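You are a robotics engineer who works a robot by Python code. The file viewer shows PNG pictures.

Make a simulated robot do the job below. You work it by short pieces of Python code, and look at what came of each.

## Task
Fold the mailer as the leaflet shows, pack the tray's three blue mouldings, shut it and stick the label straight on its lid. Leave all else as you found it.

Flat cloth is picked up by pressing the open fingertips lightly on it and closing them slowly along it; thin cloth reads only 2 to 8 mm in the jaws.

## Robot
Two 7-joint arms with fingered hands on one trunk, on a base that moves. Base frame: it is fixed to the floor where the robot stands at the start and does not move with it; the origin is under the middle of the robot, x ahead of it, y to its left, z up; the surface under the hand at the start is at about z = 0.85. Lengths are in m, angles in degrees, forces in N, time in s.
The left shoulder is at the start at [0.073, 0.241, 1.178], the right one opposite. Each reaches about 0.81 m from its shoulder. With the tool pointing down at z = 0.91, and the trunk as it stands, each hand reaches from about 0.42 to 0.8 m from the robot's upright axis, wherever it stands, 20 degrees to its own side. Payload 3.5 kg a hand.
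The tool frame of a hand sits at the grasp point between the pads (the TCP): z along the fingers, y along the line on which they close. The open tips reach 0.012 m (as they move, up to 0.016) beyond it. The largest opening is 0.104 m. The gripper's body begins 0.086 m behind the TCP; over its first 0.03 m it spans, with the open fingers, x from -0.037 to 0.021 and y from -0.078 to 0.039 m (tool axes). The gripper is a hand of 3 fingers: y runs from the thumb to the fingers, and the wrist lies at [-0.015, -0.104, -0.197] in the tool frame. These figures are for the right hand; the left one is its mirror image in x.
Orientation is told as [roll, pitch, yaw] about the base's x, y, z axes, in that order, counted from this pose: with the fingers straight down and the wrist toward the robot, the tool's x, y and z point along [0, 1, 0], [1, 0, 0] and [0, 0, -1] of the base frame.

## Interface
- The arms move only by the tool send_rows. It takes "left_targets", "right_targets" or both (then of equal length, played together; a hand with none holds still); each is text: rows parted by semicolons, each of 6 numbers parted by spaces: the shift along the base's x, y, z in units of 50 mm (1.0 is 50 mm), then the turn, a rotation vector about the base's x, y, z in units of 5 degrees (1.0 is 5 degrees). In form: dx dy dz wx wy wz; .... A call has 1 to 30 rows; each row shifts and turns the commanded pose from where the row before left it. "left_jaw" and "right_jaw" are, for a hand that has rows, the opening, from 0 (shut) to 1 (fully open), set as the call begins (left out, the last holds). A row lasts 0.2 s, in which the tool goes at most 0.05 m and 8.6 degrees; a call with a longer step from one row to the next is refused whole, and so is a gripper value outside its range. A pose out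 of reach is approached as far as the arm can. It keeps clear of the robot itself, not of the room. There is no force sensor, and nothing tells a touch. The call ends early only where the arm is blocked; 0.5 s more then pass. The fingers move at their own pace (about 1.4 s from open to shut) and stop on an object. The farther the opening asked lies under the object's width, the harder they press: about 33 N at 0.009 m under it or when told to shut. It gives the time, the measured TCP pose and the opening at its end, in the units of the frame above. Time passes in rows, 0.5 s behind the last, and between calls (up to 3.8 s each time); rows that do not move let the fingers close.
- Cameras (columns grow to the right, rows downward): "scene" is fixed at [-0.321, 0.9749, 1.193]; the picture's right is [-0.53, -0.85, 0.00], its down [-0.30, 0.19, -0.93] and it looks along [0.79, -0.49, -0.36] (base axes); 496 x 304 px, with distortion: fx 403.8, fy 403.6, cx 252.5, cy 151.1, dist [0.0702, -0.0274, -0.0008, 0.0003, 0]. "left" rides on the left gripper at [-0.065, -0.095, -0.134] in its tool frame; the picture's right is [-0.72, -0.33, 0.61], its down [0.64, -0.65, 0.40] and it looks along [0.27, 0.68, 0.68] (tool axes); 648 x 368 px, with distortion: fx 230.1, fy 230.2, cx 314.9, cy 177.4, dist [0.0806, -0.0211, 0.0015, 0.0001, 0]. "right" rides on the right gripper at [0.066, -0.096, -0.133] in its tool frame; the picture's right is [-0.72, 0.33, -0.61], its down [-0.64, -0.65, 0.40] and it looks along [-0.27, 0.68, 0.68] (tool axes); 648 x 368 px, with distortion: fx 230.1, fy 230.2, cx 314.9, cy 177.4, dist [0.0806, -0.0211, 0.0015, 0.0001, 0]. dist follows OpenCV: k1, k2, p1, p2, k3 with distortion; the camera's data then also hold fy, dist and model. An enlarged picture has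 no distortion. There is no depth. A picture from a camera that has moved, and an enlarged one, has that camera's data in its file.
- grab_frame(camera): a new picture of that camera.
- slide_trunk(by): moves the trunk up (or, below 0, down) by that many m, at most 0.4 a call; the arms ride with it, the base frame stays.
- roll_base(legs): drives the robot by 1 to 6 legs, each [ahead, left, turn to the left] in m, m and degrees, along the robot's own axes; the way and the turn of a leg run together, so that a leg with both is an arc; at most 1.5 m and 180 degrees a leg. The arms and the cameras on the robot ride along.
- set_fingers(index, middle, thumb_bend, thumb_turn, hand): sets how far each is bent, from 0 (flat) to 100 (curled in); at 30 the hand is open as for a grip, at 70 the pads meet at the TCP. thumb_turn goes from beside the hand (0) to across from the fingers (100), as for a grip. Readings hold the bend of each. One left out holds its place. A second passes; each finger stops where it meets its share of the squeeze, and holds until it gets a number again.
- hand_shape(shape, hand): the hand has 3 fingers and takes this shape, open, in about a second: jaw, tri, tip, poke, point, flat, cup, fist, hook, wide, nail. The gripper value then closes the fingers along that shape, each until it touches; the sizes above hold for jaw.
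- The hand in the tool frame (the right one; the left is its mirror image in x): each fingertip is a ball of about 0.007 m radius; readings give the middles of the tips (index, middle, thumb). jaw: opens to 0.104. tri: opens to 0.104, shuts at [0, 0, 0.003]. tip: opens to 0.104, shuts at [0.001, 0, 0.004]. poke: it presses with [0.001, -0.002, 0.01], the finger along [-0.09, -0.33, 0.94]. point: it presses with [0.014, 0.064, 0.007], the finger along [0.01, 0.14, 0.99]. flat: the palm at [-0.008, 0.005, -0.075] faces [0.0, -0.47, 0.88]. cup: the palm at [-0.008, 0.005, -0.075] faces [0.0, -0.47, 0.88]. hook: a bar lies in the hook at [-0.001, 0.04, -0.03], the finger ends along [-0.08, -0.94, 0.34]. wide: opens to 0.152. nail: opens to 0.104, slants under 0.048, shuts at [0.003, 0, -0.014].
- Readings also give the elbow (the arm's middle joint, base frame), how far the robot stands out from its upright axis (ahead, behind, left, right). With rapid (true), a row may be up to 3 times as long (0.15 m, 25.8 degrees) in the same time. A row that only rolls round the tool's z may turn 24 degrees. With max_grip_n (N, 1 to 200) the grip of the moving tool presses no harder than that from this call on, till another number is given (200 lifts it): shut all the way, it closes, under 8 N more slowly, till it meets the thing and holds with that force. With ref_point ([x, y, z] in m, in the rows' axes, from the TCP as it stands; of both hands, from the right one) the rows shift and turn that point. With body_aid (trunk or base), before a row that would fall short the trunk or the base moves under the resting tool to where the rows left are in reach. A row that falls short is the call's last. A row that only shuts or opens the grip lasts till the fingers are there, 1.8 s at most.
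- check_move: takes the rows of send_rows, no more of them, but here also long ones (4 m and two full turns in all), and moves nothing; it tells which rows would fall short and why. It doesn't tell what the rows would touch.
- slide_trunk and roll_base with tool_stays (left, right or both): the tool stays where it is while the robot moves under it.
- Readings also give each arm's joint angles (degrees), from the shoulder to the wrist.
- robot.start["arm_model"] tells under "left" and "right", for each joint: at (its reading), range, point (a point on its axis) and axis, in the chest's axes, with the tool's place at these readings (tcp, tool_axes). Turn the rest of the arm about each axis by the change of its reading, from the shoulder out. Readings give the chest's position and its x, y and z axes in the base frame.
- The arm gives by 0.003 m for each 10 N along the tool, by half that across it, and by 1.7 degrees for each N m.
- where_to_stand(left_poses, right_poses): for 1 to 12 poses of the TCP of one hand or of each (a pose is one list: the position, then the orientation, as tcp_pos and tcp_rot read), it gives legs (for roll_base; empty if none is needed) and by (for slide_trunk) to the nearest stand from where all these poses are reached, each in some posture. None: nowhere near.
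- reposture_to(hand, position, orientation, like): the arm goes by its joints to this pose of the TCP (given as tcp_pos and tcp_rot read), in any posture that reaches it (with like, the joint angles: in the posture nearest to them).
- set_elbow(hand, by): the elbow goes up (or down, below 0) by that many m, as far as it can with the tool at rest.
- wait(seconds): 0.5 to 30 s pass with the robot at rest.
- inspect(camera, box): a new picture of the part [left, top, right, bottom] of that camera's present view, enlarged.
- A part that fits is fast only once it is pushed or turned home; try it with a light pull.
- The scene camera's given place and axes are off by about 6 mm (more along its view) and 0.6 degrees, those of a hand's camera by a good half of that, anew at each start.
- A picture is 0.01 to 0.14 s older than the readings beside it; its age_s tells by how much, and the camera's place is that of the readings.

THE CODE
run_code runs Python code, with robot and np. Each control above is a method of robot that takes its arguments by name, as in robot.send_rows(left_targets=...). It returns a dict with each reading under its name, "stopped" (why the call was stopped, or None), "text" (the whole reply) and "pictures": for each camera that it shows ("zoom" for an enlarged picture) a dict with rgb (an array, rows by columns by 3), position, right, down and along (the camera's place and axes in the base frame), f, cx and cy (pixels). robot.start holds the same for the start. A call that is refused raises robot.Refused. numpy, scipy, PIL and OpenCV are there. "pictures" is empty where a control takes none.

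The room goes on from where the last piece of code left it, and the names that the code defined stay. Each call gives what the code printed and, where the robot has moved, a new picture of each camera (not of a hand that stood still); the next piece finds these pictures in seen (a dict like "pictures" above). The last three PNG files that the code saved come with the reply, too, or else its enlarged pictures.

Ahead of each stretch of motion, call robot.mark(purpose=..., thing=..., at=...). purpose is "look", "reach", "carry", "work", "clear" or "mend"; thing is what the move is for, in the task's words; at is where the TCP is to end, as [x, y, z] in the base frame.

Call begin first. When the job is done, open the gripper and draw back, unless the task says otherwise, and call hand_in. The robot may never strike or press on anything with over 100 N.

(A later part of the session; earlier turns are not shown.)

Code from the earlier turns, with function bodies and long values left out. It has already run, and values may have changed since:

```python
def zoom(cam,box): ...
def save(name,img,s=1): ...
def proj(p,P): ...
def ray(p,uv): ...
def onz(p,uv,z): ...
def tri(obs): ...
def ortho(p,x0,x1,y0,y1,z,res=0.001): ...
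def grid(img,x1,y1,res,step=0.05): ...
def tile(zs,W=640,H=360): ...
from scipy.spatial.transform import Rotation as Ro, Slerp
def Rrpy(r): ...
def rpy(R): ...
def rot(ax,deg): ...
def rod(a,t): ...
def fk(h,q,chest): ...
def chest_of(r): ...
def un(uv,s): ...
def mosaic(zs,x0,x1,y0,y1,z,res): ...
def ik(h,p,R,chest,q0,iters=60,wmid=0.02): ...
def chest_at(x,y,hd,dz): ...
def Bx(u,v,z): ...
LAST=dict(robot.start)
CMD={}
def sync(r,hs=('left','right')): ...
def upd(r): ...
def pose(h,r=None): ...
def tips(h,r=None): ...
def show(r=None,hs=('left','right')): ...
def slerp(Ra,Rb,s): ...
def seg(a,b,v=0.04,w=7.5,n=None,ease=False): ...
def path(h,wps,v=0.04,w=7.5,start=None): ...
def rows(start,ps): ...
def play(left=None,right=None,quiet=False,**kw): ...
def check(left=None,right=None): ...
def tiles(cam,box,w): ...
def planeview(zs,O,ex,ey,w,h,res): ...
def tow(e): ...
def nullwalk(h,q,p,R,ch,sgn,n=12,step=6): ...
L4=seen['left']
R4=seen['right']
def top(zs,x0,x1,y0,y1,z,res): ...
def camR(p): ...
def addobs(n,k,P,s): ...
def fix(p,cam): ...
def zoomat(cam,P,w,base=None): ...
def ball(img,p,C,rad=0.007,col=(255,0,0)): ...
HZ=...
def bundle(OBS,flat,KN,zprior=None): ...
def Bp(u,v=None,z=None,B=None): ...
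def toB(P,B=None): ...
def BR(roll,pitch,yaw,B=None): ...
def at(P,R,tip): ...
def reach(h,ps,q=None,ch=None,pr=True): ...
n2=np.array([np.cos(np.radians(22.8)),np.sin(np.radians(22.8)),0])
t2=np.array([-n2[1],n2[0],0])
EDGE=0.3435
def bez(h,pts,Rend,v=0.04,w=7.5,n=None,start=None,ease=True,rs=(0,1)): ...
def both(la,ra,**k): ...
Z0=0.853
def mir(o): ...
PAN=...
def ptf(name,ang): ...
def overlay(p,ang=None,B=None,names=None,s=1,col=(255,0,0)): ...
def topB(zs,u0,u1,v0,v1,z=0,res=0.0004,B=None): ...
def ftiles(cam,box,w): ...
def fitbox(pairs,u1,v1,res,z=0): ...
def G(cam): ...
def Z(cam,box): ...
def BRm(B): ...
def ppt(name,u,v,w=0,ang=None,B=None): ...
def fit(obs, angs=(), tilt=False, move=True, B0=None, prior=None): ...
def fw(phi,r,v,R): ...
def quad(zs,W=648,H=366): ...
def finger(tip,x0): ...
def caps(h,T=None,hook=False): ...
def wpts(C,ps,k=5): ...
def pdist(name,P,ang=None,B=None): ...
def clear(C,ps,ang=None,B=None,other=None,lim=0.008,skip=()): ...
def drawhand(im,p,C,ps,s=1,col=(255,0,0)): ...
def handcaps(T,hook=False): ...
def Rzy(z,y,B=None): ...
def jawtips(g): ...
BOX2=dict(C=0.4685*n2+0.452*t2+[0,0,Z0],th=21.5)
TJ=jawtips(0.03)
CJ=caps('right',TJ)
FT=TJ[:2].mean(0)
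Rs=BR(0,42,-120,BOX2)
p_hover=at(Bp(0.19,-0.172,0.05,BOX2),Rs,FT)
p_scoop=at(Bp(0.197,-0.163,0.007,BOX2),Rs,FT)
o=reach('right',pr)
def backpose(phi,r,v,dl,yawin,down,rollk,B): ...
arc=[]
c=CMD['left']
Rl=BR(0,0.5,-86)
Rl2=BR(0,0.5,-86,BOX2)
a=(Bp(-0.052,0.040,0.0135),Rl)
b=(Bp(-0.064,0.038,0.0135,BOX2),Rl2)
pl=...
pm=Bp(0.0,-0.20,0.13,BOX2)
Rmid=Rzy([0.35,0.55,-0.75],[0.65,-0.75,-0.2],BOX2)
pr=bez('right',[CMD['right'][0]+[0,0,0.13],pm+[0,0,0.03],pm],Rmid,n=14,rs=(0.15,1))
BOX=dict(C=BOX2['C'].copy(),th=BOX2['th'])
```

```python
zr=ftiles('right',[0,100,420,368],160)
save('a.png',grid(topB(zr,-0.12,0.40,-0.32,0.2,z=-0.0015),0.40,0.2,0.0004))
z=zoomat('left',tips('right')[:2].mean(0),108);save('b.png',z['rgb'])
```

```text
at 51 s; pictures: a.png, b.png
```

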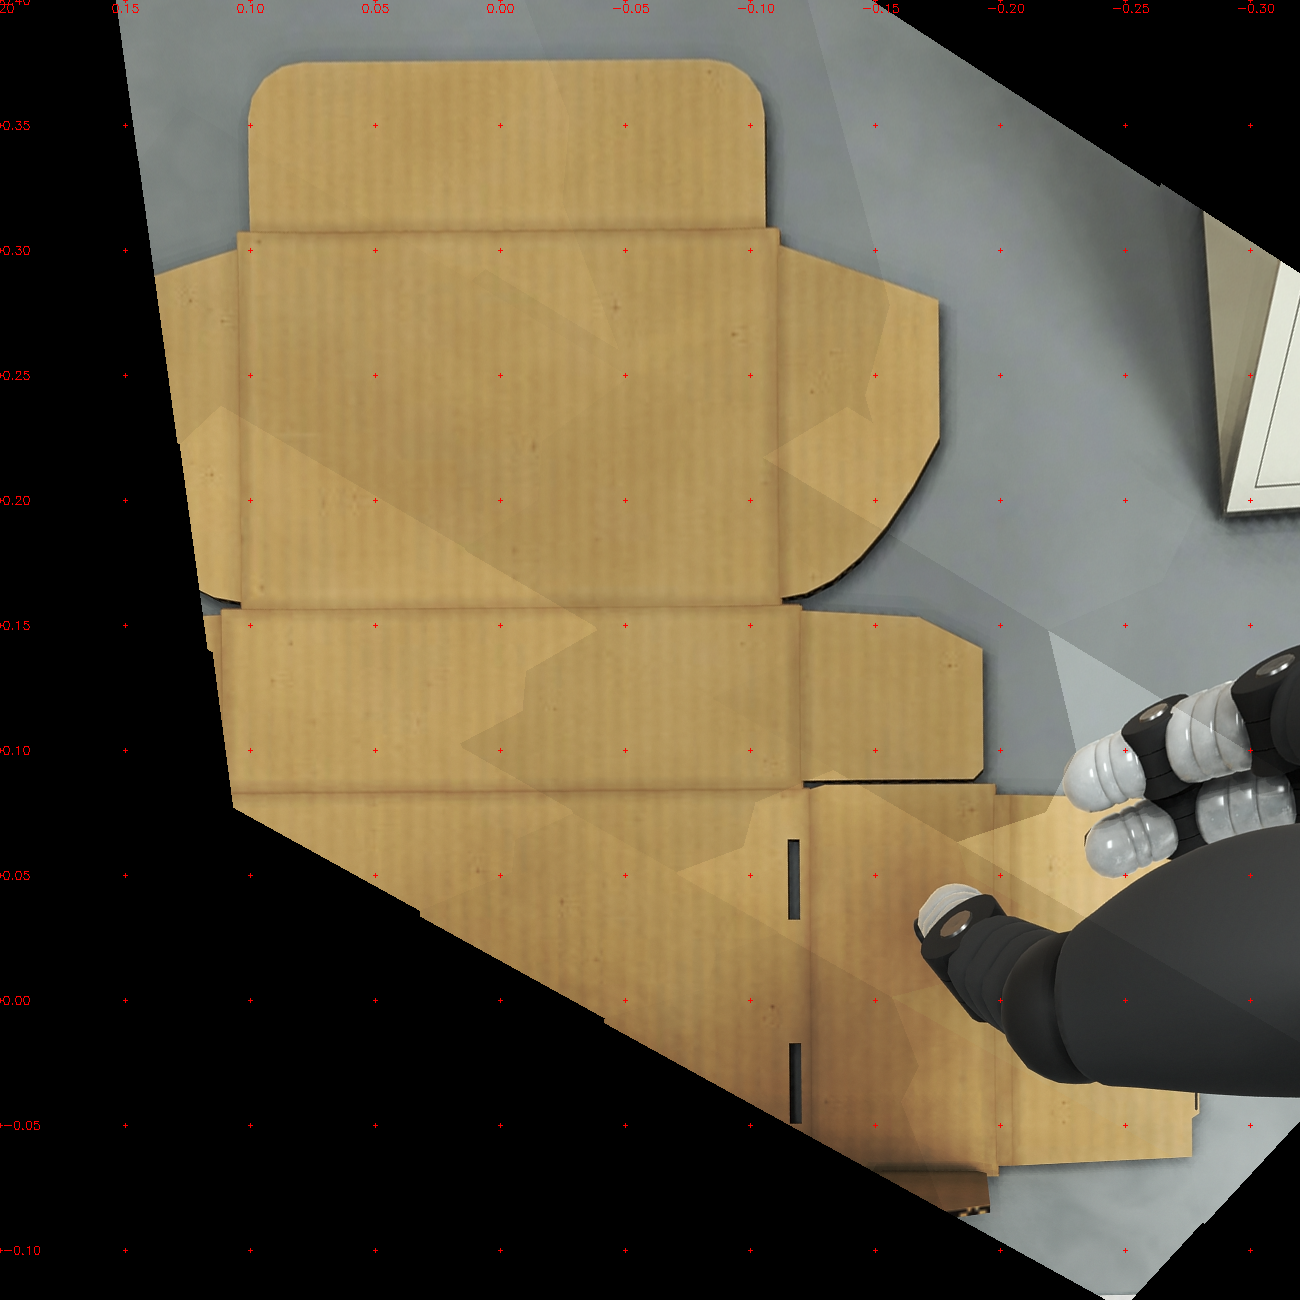

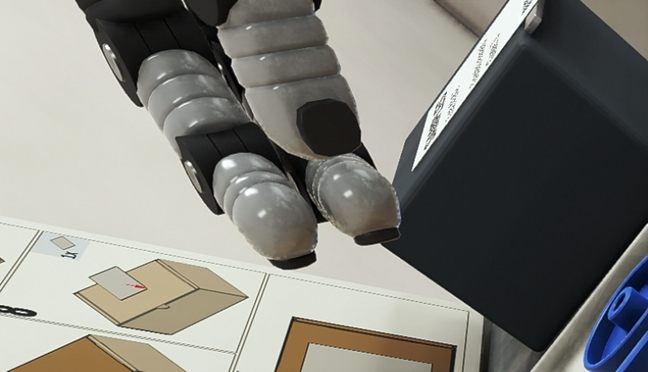

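```python
BOX=fitbox([((298.7,-107.5),(779,228)),((298.7,107.5),(237,232)),((270,-171),(939,299)),((131.5,-187.3),(982,648)),((78,-192),(995,784)),((-70.7,-269),(1192,1157)),((40.5,-112.2),(794,879))],0.40,0.2,0.0004,-0.0015);print(BOX)
for s,n in ((1,'L'),(-1,'R')):
    o=[(152,107.5),(154,118),(159,128),(168,139),(180,149),(198,160),(216,170.7),(270,170.7),(292,107.5)]
    PAN['wing'+n]=PAN['wing'+n][:3]+(o if s>0 else mir(o),)
TJ=np.array(LAST['right_fingertips']);CJ=caps('right');FT=TJ[:2].mean(0);CL=caps('left')
print([ (n,np.round(np.degrees(np.arctan2((b-a)[1],(b-a)[2])))) for n,a,b,r_ in CJ[:6]])
for u,roll in ((0.01,33),(0.0,33),(0.0,38),(0.01,40)):
    H=(Bp(u,0.06,0.0076),BR(roll,0,-90))
    print(u,roll,{k:v for k,v in clear(CL,H,{'back':122,'lid':8},lim=0.006).items() if 'base' not in k and 'table' not in k and 'out' not in k})
for yaw in (-132,-125):
  for pit in (35,42):
    Rs=BR(0,pit,yaw);p_scoop=at(Bp(0.174,-0.148,0.007),Rs,FT);print(yaw,pit,clear(CJ,p_scoop,lim=0.012))
    o=reach('right',path('right',[p_scoop]),pr=False);print(o[-1][0].round(),o[-1][1])
```

```text
residual mm [[1.2, 0.6], [0.3, 2.1], [1.2, 0.2], [0.1, -0.3], [-0.7, -0.8], [-1.3, -1.9], [-1.0, 0.0]]
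{'C': array([0.2665, 0.5956, 0.853 ]), 'th': np.float64(21.85840482914866)}
[('index1', np.float64(22.0)), ('index2', np.float64(-24.0)), ('index3', np.float64(-49.0)), ('middle1', np.float64(20.0)), ('middle2', np.float64(-23.0)), ('middle3', np.float64(-47.0))]
0.01 33 {'palm-lid': np.float64(2.1), 'flange-lid': np.float64(-7.8), 'flange-flap': np.float64(4.1), 'palm-wingL': np.float64(1.9), 'wrist-wingL': np.float64(1.8), 'flange-wingL': np.float64(-13.3)}
0.0 33 {'flange-lid': np.float64(-1.0), 'flange-wingL': np.float64(-5.1)}
0.0 38 {}
0.01 40 {}
-132 35 {'middle2-beR': np.float64(6.2), 'middle3-beR': np.float64(8.2), 'middle2-wingR': np.float64(10.2), 'index3-wingR': np.float64(1.0), 'middle3-wingR': np.float64(-0.0), 'middle2-table': np.float64(2.7), 'index2-table': np.float64(2.6), 'index3-table': np.float64(2.8), 'middle3-table': np.float64(2.6)}
[ 76.  -9.  -1.   3.  -3. -70. 141.] 0.03805869558630197
-132 42 {'middle1-beR': np.float64(9.7), 'middle2-beR': np.float64(3.9), 'middle3-beR': np.float64(7.1), 'middle2-wingR': np.float64(9.6), 'index2-wingR': np.float64(11.4), 'index3-wingR': np.float64(0.9), 'middle3-wingR': np.float64(0.1), 'middle2-table': np.float64(1.0), 'index2-table': np.float64(0.6), 'index3-table': np.float64(2.5), 'middle3-table': np.float64(2.7)}
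[ 72.  -7.   1.   8.   0. -70. 138.] 0.017849307186365602
-125 35 {'middle2-beR': np.float64(7.0), 'middle3-beR': np.float64(8.9), 'middle2-wingR': np.float64(11.2), 'index2-wingR': np.float64(11.2), 'index3-wingR': np.float64(0.5), 'middle3-wingR': np.float64(0.4), 'middle2-table': np.float64(2.7), 'index2-table': np.float64(2.6), 'index3-table': np.float64(2.8), 'middle3-table': np.float64(2.6)}
[ 76.  -8.  -4.   3.  -0. -70. 134.] 0.03715991408150852
-125 42 {'middle1-beR': np.float64(10.2), 'middle2-beR': np.float64(4.9), 'middle3-beR': np.float64(7.9), 'middle2-wingR': np.float64(10.6), 'index2-wingR': np.float64(10.6), 'index3-wingR': np.float64(0.4), 'middle3-wingR': np.float64(0.4), 'middle2-table': np.float64(1.0), 'index2-table': np.float64(0.6), 'index3-table': np.float64(2.5), 'middle3-table': np.float64(2.7)}
[ 70.  -6.  -2.  12.   3. -72. 131.] 0.019454080027079906
at 51 s; pictures: none, as the robot has not moved
```

```python
z=zoomat('right',tips('right')[0]+pose('right')[1]@[0,0.008,-0.015],108);im=z['rgb'].copy()
for c in tips('right'): ball(im,z,c)
save('a.png',im,2);zi=z
def intool(z,uv,ps,x):
    d=ps[1].T@ray(z,uv)[0];o=ps[1].T@(z['position']-ps[0]);return o+d*(x-o[0])/d[0]
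ps=(np.array([0.248,0.3728,1.0897]),Rrpy([-0.2,-0.1,51.4]))
for x in (0.015,0.017): print(intool(fix(HZ['rf'],'right'),(310,78),ps,x+0.002),intool(fix(HZ['rf'],'right'),(216,135),ps,x))
```

```text
[ 0.017   0.0434 -0.037 ] [ 0.015   0.0532 -0.0121]
[ 0.019   0.0373 -0.0414] [ 0.017   0.047  -0.0173]
at 51 s; pictures: a.png
```

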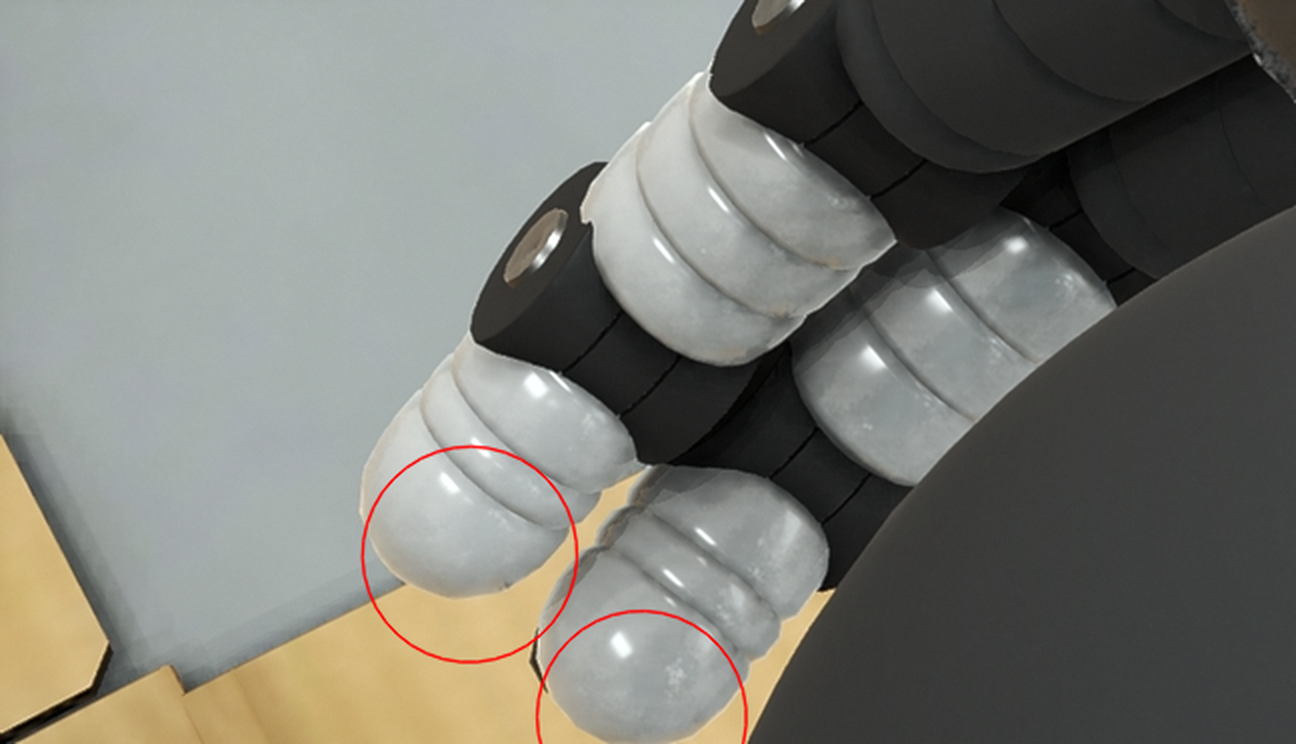

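```python
zl=zoomat('left',tips('right')[:2].mean(0)+[0,0,0.012],90);im=zl['rgb'].copy()
for c in tips('right'): ball(im,zl,c)
save('a.png',im,2)
zr=zoomat('right',tips('right').mean(0),130);im=zr['rgb'].copy()
for c in tips('right'): ball(im,zr,c)
save('b.png',im,2)
r=robot.check_move(right_targets='0 0 0 0 0 0');print(r['text'],tips('right'))
g=robot.grab_frame(camera='right');print({k:v for k,v in g.items() if k!='pictures'})
```

```text
every row is in reach
right fingertips at the last pose, as now bent (base frame): [[0.353, 0.408, 0.979], [0.345, 0.397, 0.968], [0.309, 0.423, 0.986]] [[0.3527 0.4061 0.9779]
 [0.3443 0.3964 0.9674]
 [0.309  0.4224 0.9855]]
{'stopped': None, 'text': 'taken', 'taken': ''}
at 51 s; pictures: scene, a.png, b.png
```

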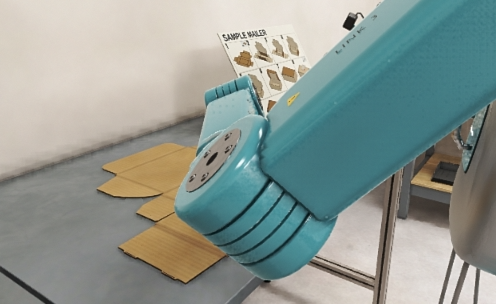

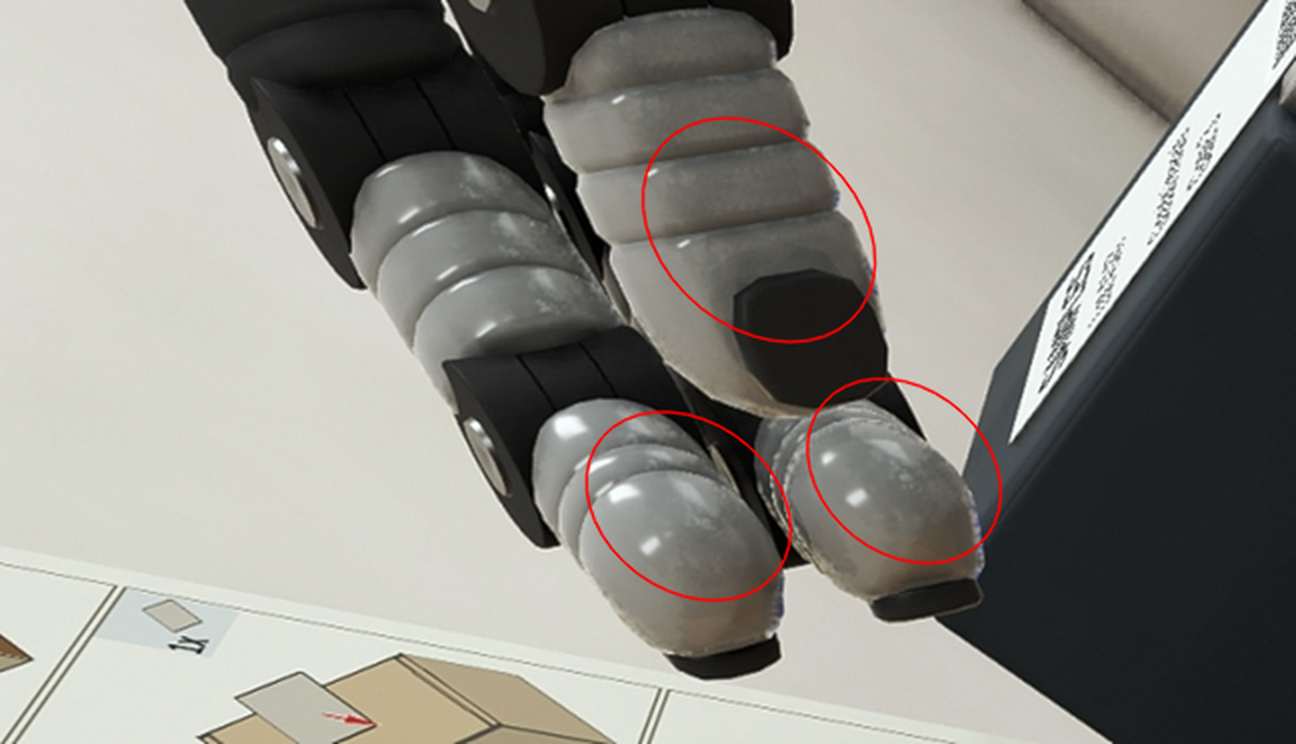

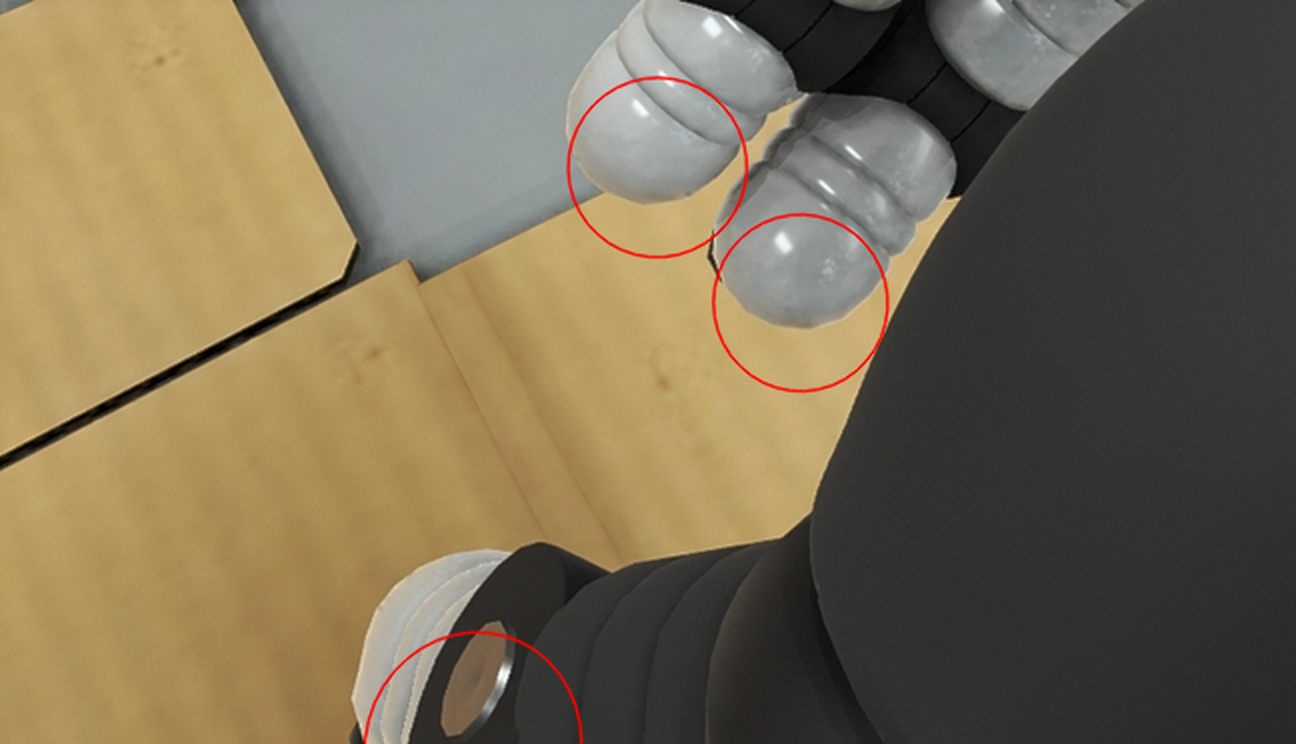

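```python
MOUNT={}
for h in ('left','right'):
    p,R=pose(h,robot.start);c=robot.start['pictures'][h];MOUNT[h]=(R.T@(c['position']-p),R.T@camR(c))
print(MOUNT)
def now(h,c=None):
    c=c or robot.grab_frame(camera=h)['pictures'][h];R=camR(c)@MOUNT[h][1].T;return c['position']-R@MOUNT[h][0],R
for h in ('left','right'):
    p,R=now(h);print(h,(p-pose(h)[0])*1000,(p-CMD[h][0])*1000,np.degrees(Ro.from_matrix(R@pose(h)[1].T).as_rotvec()))
for nm,h,c,ps in (('L4','left',L4,(np.array([0.1996,0.7089,1.0689]),Rrpy([-0.1,-0.1,-3.7]))),('R4','right',R4,(np.array([0.248,0.3728,1.0897]),Rrpy([-0.2,-0.1,51.4]))),('HZr','right',HZ['rf'],(np.array([0.248,0.3728,1.0897]),Rrpy([-0.2,-0.1,51.4]))),('HZl','left',HZ['lf'],(np.array([0.1996,0.7089,1.0689]),Rrpy([-0.1,-0.1,-3.7])))):
    p,R=now(h,c);print(nm,(p-ps[0])*1000,np.degrees(Ro.from_matrix(R@ps[1].T).as_rotvec()))
```

```text
{'left': (array([-0.0653, -0.0946, -0.1339]), array([[-0.7191,  0.641 ,  0.2683],
       [-0.3264, -0.6524,  0.684 ],
       [ 0.6135,  0.4043,  0.6784]])), 'right': (array([ 0.0645, -0.0959, -0.1325]), array([[-0.7191, -0.6405, -0.2694],
       [ 0.3253, -0.6529,  0.684 ],
       [-0.614 ,  0.4043,  0.6779]]))}
left [ 0.299   1.3315 -0.0066] [ 2.237  -0.1015 -1.9066] [0.0732 0.0221 0.2088]
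right [ 2.5442 -0.9769  1.01  ] [ 2.2081 -2.9266  0.21  ] [-0.1231 -0.1031  0.0276]
L4 [ 0.8571 -0.8131 -0.8519] [0.0403 0.2006 0.1057]
R4 [-0.2689 -1.0545  0.7351] [-0.0185  0.0309  0.1077]
HZr [-0.2689 -1.0545  0.7351] [-0.0185  0.0309  0.1077]
HZl [ 0.8571 -0.8131 -0.8519] [0.0403 0.2006 0.1057]
at 51 s; pictures: none, as the robot has not moved
```

```python
MOUNT['left']=(np.array([-0.065,-0.095,-0.134]),MOUNT['left'][1]);MOUNT['right']=(np.array([0.066,-0.096,-0.133]),MOUNT['right'][1])
old={h:pose(h) for h in CMD};oldc={h:now(h) for h in CMD}
r=upd(robot.wait(seconds=0.5))
for h in CMD:
    p,R=now(h);f=fk(h,r[h+'_joint angles'],chest_of(r))[0]
    print(h,'vs commanded: old reading',((old[h][0]-CMD[h][0])*1000).round(1),'new reading',((pose(h)[0]-CMD[h][0])*1000).round(1),'old cam',((oldc[h][0]-CMD[h][0])*1000).round(1),'new cam',((p-CMD[h][0])*1000).round(1),'fk',((f-CMD[h][0])*1000).round(1));print(r[h+'_fingertips'])
```

```text
left vs commanded: old reading [ 1.9 -1.4 -1.9] new reading [ 2.  -1.5 -1.9] old cam [ 2.1 -0.6 -2. ] new cam [ 2.1 -0.7 -1.9] fk [ 1.  -0.  -2.1]
[[-0.0084, 0.0724, -0.0032], [0.0108, 0.0769, 0.0008], [0.0051, -0.0592, 0.0009]]
right vs commanded: old reading [-0.3 -1.9 -0.8] new reading [-0.3 -1.9 -0.8] old cam [ 1.7 -3.6 -1.1] new cam [ 1.7 -3.6 -1. ] fk [ 0.7 -0.8 -0.8]
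[[0.0056, 0.0228, 0.0034], [-0.011, 0.022, 0.0041], [0.0, -0.0241, 0.0028]]
at 51 s; pictures: scene
```

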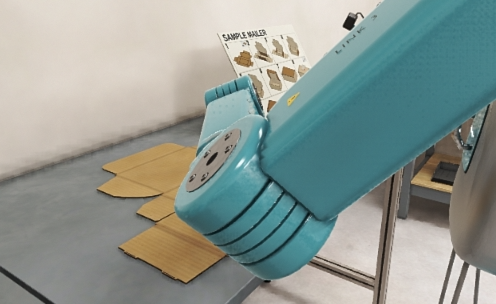

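```python
TJ=jawtips(0.07);CJ=caps('right',TJ);FT=TJ[:2].mean(0)
Rs=BR(0,48,-128);dirs=np.array([np.cos(np.radians(52)),np.sin(np.radians(52)),0]);E0=np.array([0.1765,-0.146,0])
hov=at(Bp(E0-0.022*dirs+[0,0,0.022]),Rs,FT);print(clear(CJ,hov,lim=0.02))
hi=(hov[0]+[0,0,0.07],Rs)
Hh=(Bp(0.006,0.06,0.016),BR(38,0,-90))
pl=bez('left',[Bp(-0.02,0.05,0.022),Hh[0]],Hh[1],n=9,rs=(0.25,1));pr=bez('right',[hi[0]],Rs,n=9)
for i in range(9): print(i,{k:v for k,v in clear(CL,pl[i],lim=0.006).items()},clear(CJ,pr[i],lim=0.02))
check(left=pl,right=pr)
ch=chest_of(LAST);ch2=(ch[0]+rot([0,0,1],21.3)@[0.018,0,-0.07],ch[1])
o=reach('right',path('right',[hi,hov,at(Bp(E0+0.05*dirs+[0,0,0.01]),Rs,FT)]),ch=ch2)
```

```text
{'middle2-beR': np.float64(16.3), 'middle3-beR': np.float64(17.0), 'middle2-table': np.float64(18.7), 'index2-table': np.float64(19.0), 'index3-table': np.float64(18.1), 'middle3-table': np.float64(17.3)}
0 {'middle3-base': np.float64(5.9), 'index1-front': np.float64(2.5), 'thumb2-front': np.float64(4.7), 'index2-front': np.float64(1.8), 'index3-front': np.float64(2.6), 'thumb1-front': np.float64(1.2)} {}
1 {} {}
2 {} {}
3 {} {}
4 {} {}
5 {} {}
6 {} {}
7 {} {}
8 {} {}
every row is in reach
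left fingertips at the last pose, as now bent (base frame): [[0.27, 0.581, 0.866], [0.288, 0.584, 0.874], [0.233, 0.709, 0.871]]
right fingertips at the last pose, as now bent (base frame): [[0.491, 0.514, 0.96], [0.475, 0.52, 0.961], [0.493, 0.545, 0.996]]
  right 0 [  24.   17.  -13.  132.   11. -109.   93.] err 0.0000 mg 5 elbow [-0.29 -0.32  0.09]
  right 3 [  49.   32.  -38.  112.   36. -105.  135.] err 0.0000 mg 9 elbow [-0.22 -0.38  0.18]
  right 5 [  59.   29.  -44.   97.   45. -103.  146.] err 0.0000 mg 11 elbow [-0.18 -0.37  0.21]
  right 8 [  68.   17.  -41.   68.   48. -102.  153.] err 0.0000 mg 12 elbow [-0.14 -0.31  0.24]
  right 10 [ 67.  11. -35.  54.  43. -98. 151.] err 0.0000 mg 16 elbow [-0.14 -0.28  0.24]
  right 13 [ 79.  -7. -34.  11.  38. -75. 140.] err 0.0129 mg 8 elbow [-0.12 -0.19  0.3 ]
  worst err 0.0129, least margin 5
at 51 s; pictures: scene
```

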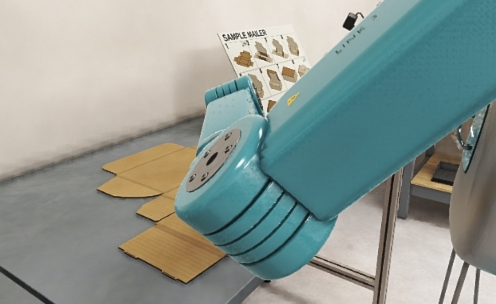

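```python
robot.mark(purpose='reach',thing='mailer back wall',at=hov[0].round(3).tolist())
r=play(left=pl,right=pr,right_jaw=0.67)
r=upd(robot.slide_trunk(by=-0.07,tool_stays='left'));CMD['right']=(CMD['right'][0]+[0,0,-0.07],CMD['right'][1]);show(r);print(r['chest position'],r['text'][:200])
print(toB(tips('left')),toB(tips('right')))
```

```text
Traceback (most recent call last):
  File "code52", line 3, in <module>
    r=play(left=pl,right=pr,right_jaw=0.67)
  File "code9", line 46, in play
    r=upd(robot.send_rows(**a))
          ~~~~~~~~~~~~~~~^^^^^
Refused: row 3 steps farther than a row can; nothing moved
at 51 s; pictures: scene
```

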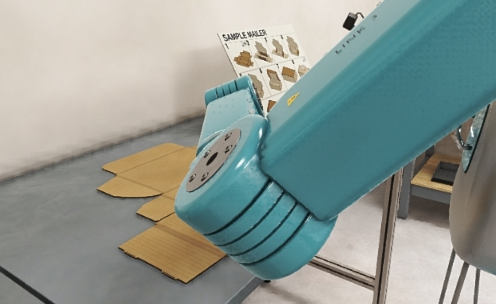

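```python
_play=play
def play(left=None,right=None,**kw):
    P={h:list(x) for h,x in (('left',left),('right',right)) if x};n=max(len(x) for x in P.values())
    for h in P: P[h]=[CMD[h]]+P[h]+[P[h][-1]]*(n-len(P[h]))
    O={h:[] for h in P}
    for i in range(n):
        k=max(len(seg(P[h][i],P[h][i+1],0.049,8.5)) for h in P)
        for h in P: O[h]+=seg(P[h][i],P[h][i+1],n=k)
    return _play(**O,**kw)
pr=bez('right',[hi[0]],Rs,w=8.3);pl=bez('left',[Bp(-0.02,0.05,0.022),Hh[0]],Hh[1],n=len(pr),rs=(0.25,1));print(len(pr))
r=play(left=pl,right=pr,right_jaw=0.67)
r=upd(robot.slide_trunk(by=-0.07,tool_stays='left'));CMD['right']=(CMD['right'][0]+[0,0,-0.07],CMD['right'][1]);show(r);print(r['chest position'],r['text'][:200])
print(toB(tips('left')),toB(tips('right')))
```

```text
12
t 54.3 stopped None
left [0.2508 0.6516 0.8686] [ 38.2   0.2 -67.9] err mm [ 1.1 -1.9 -0.4] deg [ 0.3 -0.1  0.2] gap 0.118 fingers [20.0, 20.0, 14.0, 100.0]
   q [33.8, 31.1, -57.9, 100.3, 36.2, -40.1, -46.7] tips [[-0.0084, 0.0724, -0.0032], [0.0108, 0.0769, 0.0008], [0.0051, -0.0592, 0.0009]]
right [0.4896 0.5289 0.98  ] [  -0.2   48.1 -106.4] err mm [1.5 0.  0.2] deg [ 0.1  0.1 -0.1] gap 0.07 jaw [43.0, 44.0, 43.0, 99.0]
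   q [67.2, 1.9, -20.3, 40.1, 26.5, -92.3, 140.2] tips [[0.0065, 0.0404, 0.0042], [-0.0104, 0.0411, 0.0046], [0.0002, -0.0423, 0.0032]]
t 56.2 stopped None
left [0.2505 0.6517 0.8686] [ 38.2   0.1 -67.9] err mm [ 0.8 -1.8 -0.4] deg [ 0.2 -0.1  0.2] gap 0.118 fingers [20.0, 20.0, 14.0, 100.0]
   q [38.8, 34.1, -54.8, 113.8, 36.3, -51.8, -40.4] tips [[-0.0084, 0.0724, -0.0032], [0.0108, 0.0769, 0.0008], [0.0051, -0.0592, 0.0009]]
right [0.4885 0.5285 0.9112] [  -0.2   48.1 -106.3] err mm [ 0.4 -0.4  1.4] deg [ 0.1  0.1 -0. ] gap 0.07 jaw [43.0, 44.0, 43.0, 99.0]
   q [63.1, -4.4, -1.9, 50.8, 7.4, -99.5, 134.0] tips [[0.0065, 0.0404, 0.0042], [-0.0104, 0.0411, 0.0046], [0.0002, -0.0423, 0.0032]]
[-0.1394, 0.4353, 1.2128] t: 56.2
left_tcp_pos: [0.2505, 0.6517, 0.8686]
left_tcp_rot: [38.2, 0.1, -67.9]
left_finger_gap: 0.118
left_shape: fingers
left_bend: [20.0, 20.0, 14.0, 100.0]
left_fingertips: [[-0.0084, 0.0724, -0.0
[[-0.0022 -0.0144  0.0128]
 [ 0.0154 -0.0188  0.0215]
 [ 0.0104  0.1172  0.0181]] [[ 0.1714 -0.1677  0.0253]
 [ 0.158  -0.1574  0.0246]
 [ 0.2002 -0.121   0.0875]]
at 56 s; pictures: scene, right, left
```

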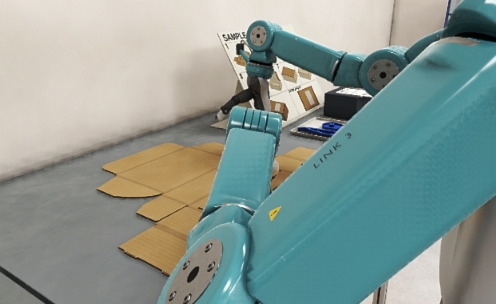

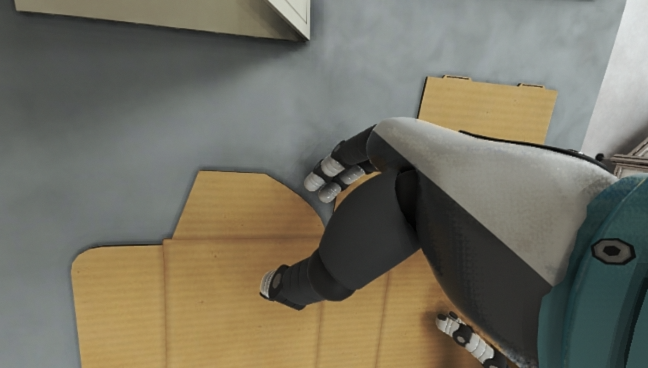

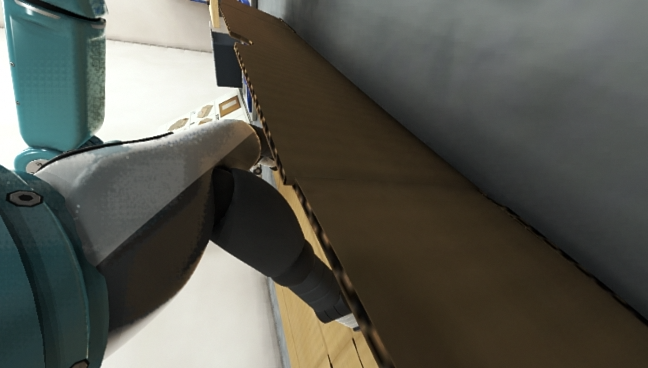

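```python
TJ=np.array(LAST['right_fingertips']);CJ=caps('right');FT=TJ[:2].mean(0)
Hp=(Bp(0.006,0.06,0.002),BR(38,-1.5,-90));print(clear(CL,Hp,lim=0.015),LAST['left_elbow'])
def sc(s,z,R=None): return at(Bp(E0+s*dirs+[0,0,z]),Rs if R is None else R,FT)
pl=seg(CMD['left'],Hp,n=4)
pr=[sc(-0.02,0.016),sc(-0.017,0.009),sc(-0.014,0.005),sc(-0.011,0.0035),sc(-0.007,0.0035),sc(-0.003,0.0035),sc(0.0,0.0035),sc(0.003,0.0035)]
robot.mark(purpose='work',thing='mailer back wall',at=pr[-1][0].round(3).tolist())
r=play(left=pl,right=pr);print(toB(tips('left')),toB(tips('right')),toB(now('right')[0]+now('right')[1]@FT))
z=zoomat('right',tips('right')[:2].mean(0),108);save('a.png',overlay(z,s=2))
```

```text
{'middle2-base': np.float64(11.1), 'thumb2-base': np.float64(8.2), 'index2-base': np.float64(4.7), 'thumb3-base': np.float64(-4.8), 'index3-base': np.float64(-5.1), 'middle3-base': np.float64(2.7), 'palm-front': np.float64(9.7), 'thumb1-front': np.float64(12.4), 'thumb2-outL': np.float64(8.7), 'thumb3-outL': np.float64(-4.9), 'middle2-table': np.float64(14.1), 'thumb2-table': np.float64(11.2), 'index2-table': np.float64(7.7), 'thumb3-table': np.float64(-1.9), 'index3-table': np.float64(-2.1), 'middle3-table': np.float64(5.7)} [-0.1192, 0.8602, 0.9958]
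t 58.2 stopped None
left [0.2517 0.65   0.8579] [ 38.4  -1.9 -67.6] err mm [ 2.  -3.5  2.9] deg [-0.2 -0.5  0.6] gap 0.1194 fingers [20.0, 20.0, 13.0, 100.0]
   q [37.1, 34.3, -54.6, 112.2, 36.3, -47.7, -41.1] tips [[-0.0084, 0.0724, -0.0032], [0.0108, 0.0769, 0.0008], [0.0069, -0.0608, 0.0002]]
right [0.4952 0.547  0.8912] [   0.    47.5 -106.2] err mm [ 1.2 -4.2  1.5] deg [-0.5  0.1 -0.1] gap 0.0711 jaw [43.0, 42.0, 43.0, 99.0]
   q [68.2, -2.1, -14.2, 38.1, 18.6, -90.6, 138.7] tips [[0.0058, 0.0418, 0.0036], [-0.0113, 0.0435, 0.0044], [0.0002, -0.0423, 0.0032]]
[[-0.0013 -0.0165  0.0046]
 [ 0.0162 -0.0206  0.0135]
 [ 0.0115  0.117   0.007 ]] [[ 0.183  -0.154   0.0049]
 [ 0.1692 -0.1439  0.0032]
 [ 0.2134 -0.106   0.0672]] [ 0.1779 -0.1499  0.0059]
at 58 s; pictures: scene, right, left, a.png
```

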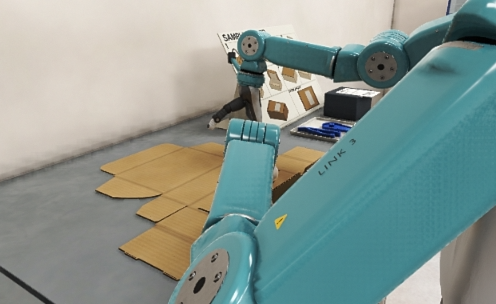

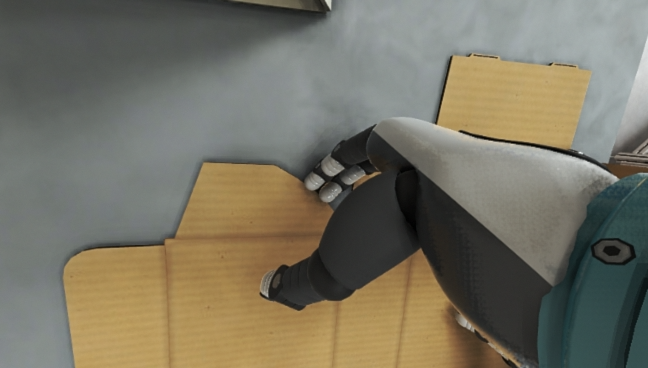

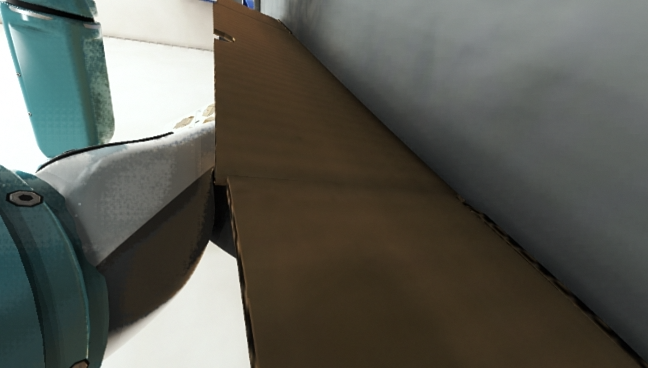

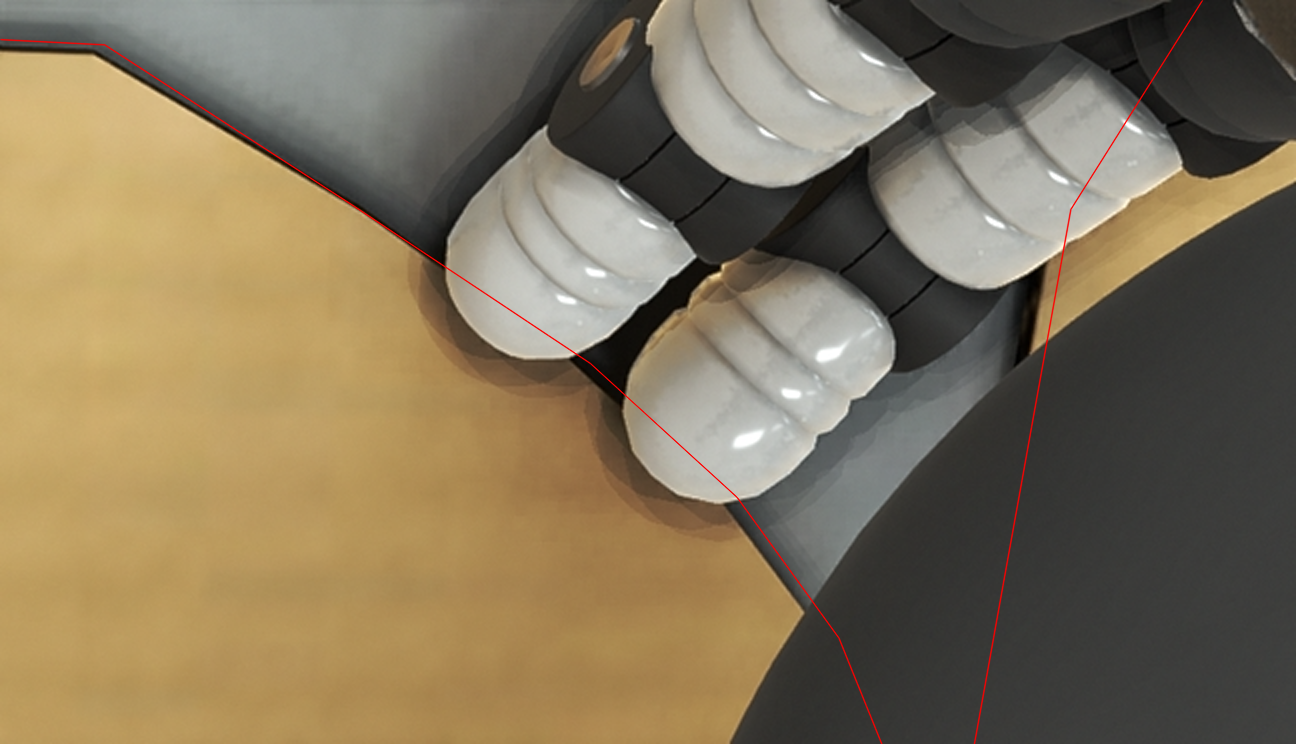

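```python
pr=[sc(0.004,0.006),sc(0.0045,0.010),sc(0.005,0.015),sc(0.0055,0.021)]
r=play(right=pr);print(toB(tips('right')))
z=zoomat('right',tips('right')[:2].mean(0),130);save('a.png',overlay(z,s=2))
z=Z('scene',[90,130,240,222]);save('b.png',overlay(z,s=2))
```

```text
t 59.5 stopped None
right [0.4951 0.554  0.9086] [  -0.1   47.9 -106.3] err mm [0.4 0.4 1.4] deg [-0.1  0.1 -0.1] gap 0.071 jaw [43.0, 43.0, 43.0, 99.0]
   q [69.6, -1.1, -17.9, 39.3, 22.7, -91.9, 140.8] tips [[0.0058, 0.0418, 0.0036], [-0.011, 0.0417, 0.0042], [0.0002, -0.0423, 0.0032]]
[[ 0.1856 -0.1472  0.0222]
 [ 0.1727 -0.1365  0.0219]
 [ 0.2158 -0.0997  0.0848]]
at 60 s; pictures: scene, right, a.png, b.png
```

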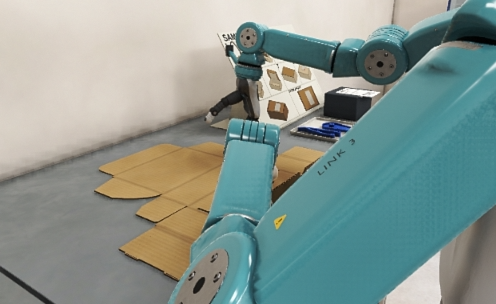

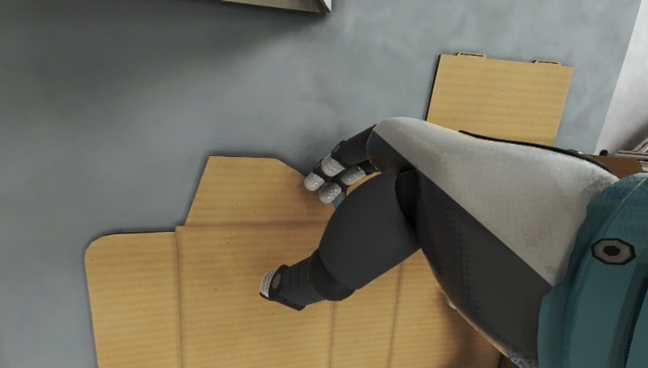

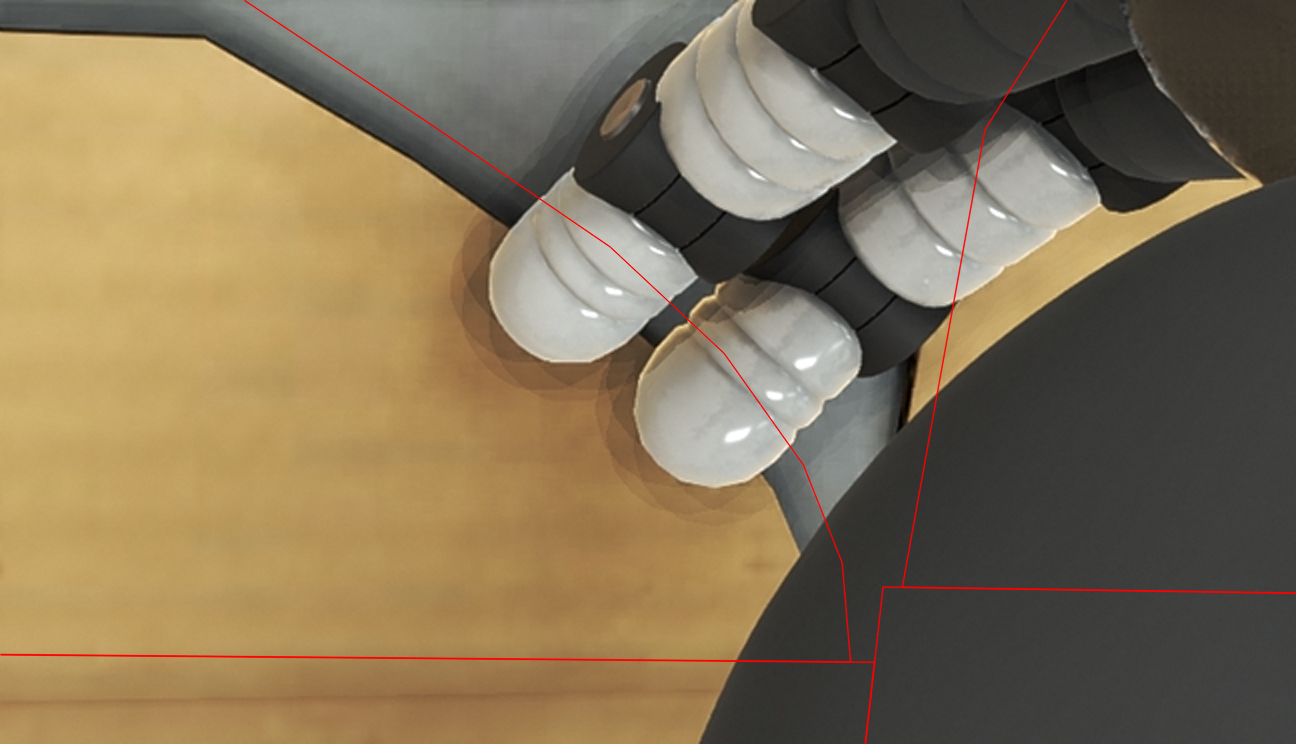

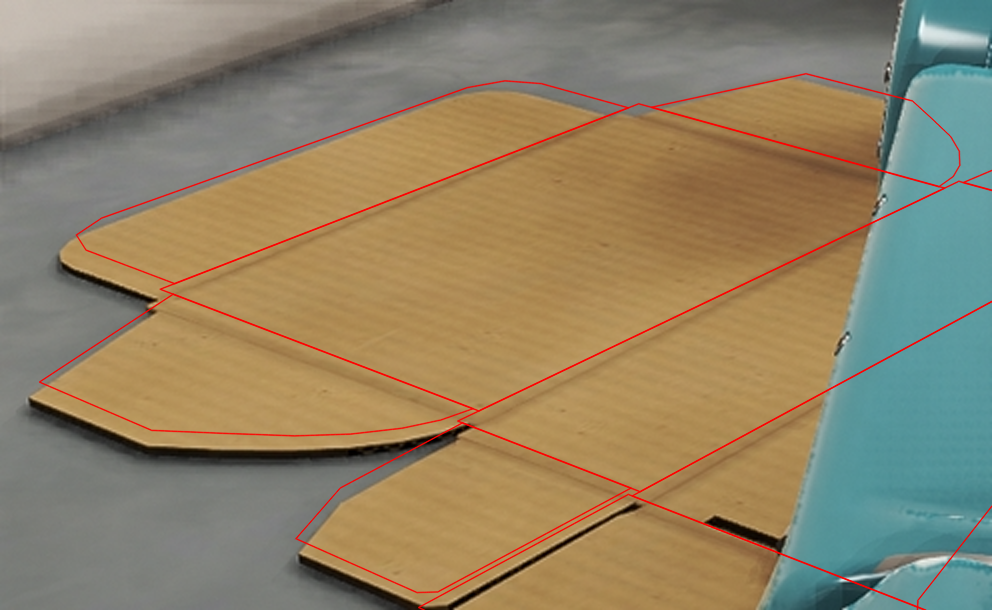

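```python
BOX=dict(C=Bp(0.002,0.001,0),th=BOX['th']+1.3)
BOX3=dict(C=(EDGE+0.050)*n2+0.452*t2+[0,0,Z0],th=22.8)
c=CMD['left'];a=(Bp(-0.058,0.042,0.0145),BR(0,0,-86));b=(Bp(-0.072,0.040,0.0145,BOX3),BR(0,-1,-86,BOX3))
s0=(c[0]+[0,0,0.014],c[1])
pl=[s0]+bez('left',[Bp(-0.02,0.05,0.02),a[0]],a[1],n=7,start=s0,ease=False,rs=(0,0.75))+seg(a,b,n=9,ease=True)
TJ=jawtips(0.05);CJ=caps('right',TJ);FT=TJ[:2].mean(0)
Ru=BR(0,68,-97,BOX3);pre=at(Bp(0.170,-0.182,0.020,BOX3),Ru,FT)
pr=bez('right',[CMD['right'][0]+Bp(-0.02,-0.05,0.02)-BOX['C'],pre[0]+[0,0,0.015],pre[0]],Ru,n=len(pl))
for i in range(0,len(pl),2): print(i,clear(CL,pl[i],lim=0.005),clear(CJ,pr[i],lim=0.006))
print(clear(CJ,pre,B=BOX3,lim=0.02))
check(left=pl,right=pr);o=reach('right',pr);o=reach('left',pl)
```

```text
0 {} {}
2 {} {}
4 {} {}
6 {} {}
8 {'thumb1-front': np.float64(3.9)} {}
10 {'middle1-front': np.float64(4.2), 'index1-front': np.float64(-6.0), 'middle2-front': np.float64(2.2), 'thumb2-front': np.float64(-10.3), 'index2-front': np.float64(-5.7), 'thumb3-front': np.float64(-6.6), 'index3-front': np.float64(-2.6), 'thumb1-front': np.float64(-14.8), 'middle3-front': np.float64(2.9)} {}
12 {'middle1-front': np.float64(4.9)} {}
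14 {} {}
16 {} {}
{'middle1-table': np.float64(12.1), 'index1-table': np.float64(11.7), 'middle2-table': np.float64(9.0), 'index2-table': np.float64(9.2), 'index3-table': np.float64(11.1), 'middle3-table': np.float64(10.9)}
every row is in reach
left fingertips at the last pose, as now bent (base frame): [[0.132, 0.507, 0.872], [0.151, 0.513, 0.867], [0.085, 0.634, 0.866]]
right fingertips at the last pose, as now bent (base frame): [[0.423, 0.466, 0.865], [0.407, 0.461, 0.865], [0.409, 0.494, 0.944]]
  right 0 [ 68.  -0. -17.  42.  23. -93. 140.] err 0.0000 mg 21 elbow [-0.15 -0.23  0.24]
  right 3 [ 64.   5. -18.  52.  30. -97. 136.] err 0.0000 mg 17 elbow [-0.16 -0.26  0.21]
  right 6 [ 59.  14. -24.  63.  44. -98. 134.] err 0.0000 mg 16 elbow [-0.18 -0.3   0.2 ]
  right 10 [ 55.  25. -31.  74.  62. -93. 130.] err 0.0000 mg 21 elbow [-0.2  -0.35  0.19]
  right 13 [ 54.  29. -34.  75.  70. -89. 124.] err 0.0000 mg 25 elbow [-0.22 -0.37  0.19]
  right 16 [ 54.  31. -37.  72.  75. -86. 117.] err 0.0000 mg 28 elbow [-0.22 -0.38  0.19]
  worst err 0.0000, least margin 16
  left 0 [ 38.  35. -54. 114.  38. -50. -41.] err 0.0000 mg 29 elbow [-0.26  0.4   0.14]
  left 3 [ 46.  31. -54. 108.  57. -64. -35.] err 0.0000 mg 35 elbow [-0.22  0.38  0.16]
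  left 6 [ 49.  28. -54. 102.  69. -72. -30.] err 0.0000 mg 41 elbow [-0.21  0.37  0.16]
  left 10 [ 47.  32. -56. 111.  66. -70. -24.] err 0.0000 mg 32 elbow [-0.22  0.38  0.16]
  left 13 [ 43.  35. -58. 121.  62. -69. -18.] err 0.0000 mg 22 elbow [-0.24  0.4   0.15]
  left 16 [ 41.  37. -59. 126.  59. -69. -14.] err 0.0000 mg 17 elbow [-0.25  0.41  0.15]
  worst err 0.0000, least margin 17
at 60 s; pictures: scene
```

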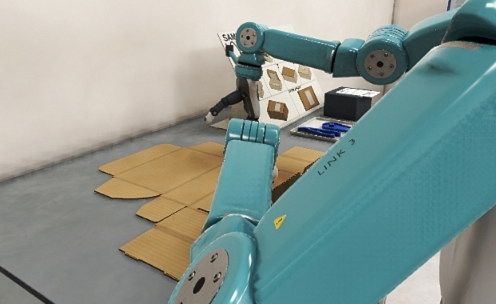

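```python
robot.mark(purpose='mend',thing='mailer',at=b[0].round(3).tolist())
r=play(left=pl,right=pr,right_jaw=0.48)
BOX=dict(C=BOX3['C'].copy(),th=BOX3['th'])
zr=ftiles('right',[0,0,648,368],200)
save('a.png',grid(topB(zr,-0.15,0.40,-0.32,0.2,z=-0.0015),0.40,0.2,0.0004));save('b.png',overlay(G('left'),s=2))
```

```text
t 63.4 stopped None
left [0.1061 0.5764 0.8673] [  0.2  -0.7 -63.2] err mm [ 0.4 -1.7 -0.2] deg [ 0.4 -0.   0. ] gap 0.1179 fingers [21.0, 20.0, 16.0, 100.0]
   q [37.3, 34.8, -55.4, 126.0, 57.1, -72.3, -15.8] tips [[-0.0086, 0.072, -0.0027], [0.0108, 0.0769, 0.0008], [0.0058, -0.0598, 0.0007]]
right [0.4155 0.4778 0.9047] [  0.2  68.1 -74. ] err mm [ 0.6  1.5 -0.6] deg [ 0.1 -0.   0. ] gap 0.0497 jaw [51.0, 51.0, 50.0, 100.0]
   q [48.0, 18.0, -13.6, 71.9, 54.5, -100.0, 110.6] tips [[0.0058, 0.0323, 0.0039], [-0.011, 0.0322, 0.0037], [-0.0003, -0.0328, 0.0031]]
at 64 s; pictures: scene, right, left, a.png, b.png
```

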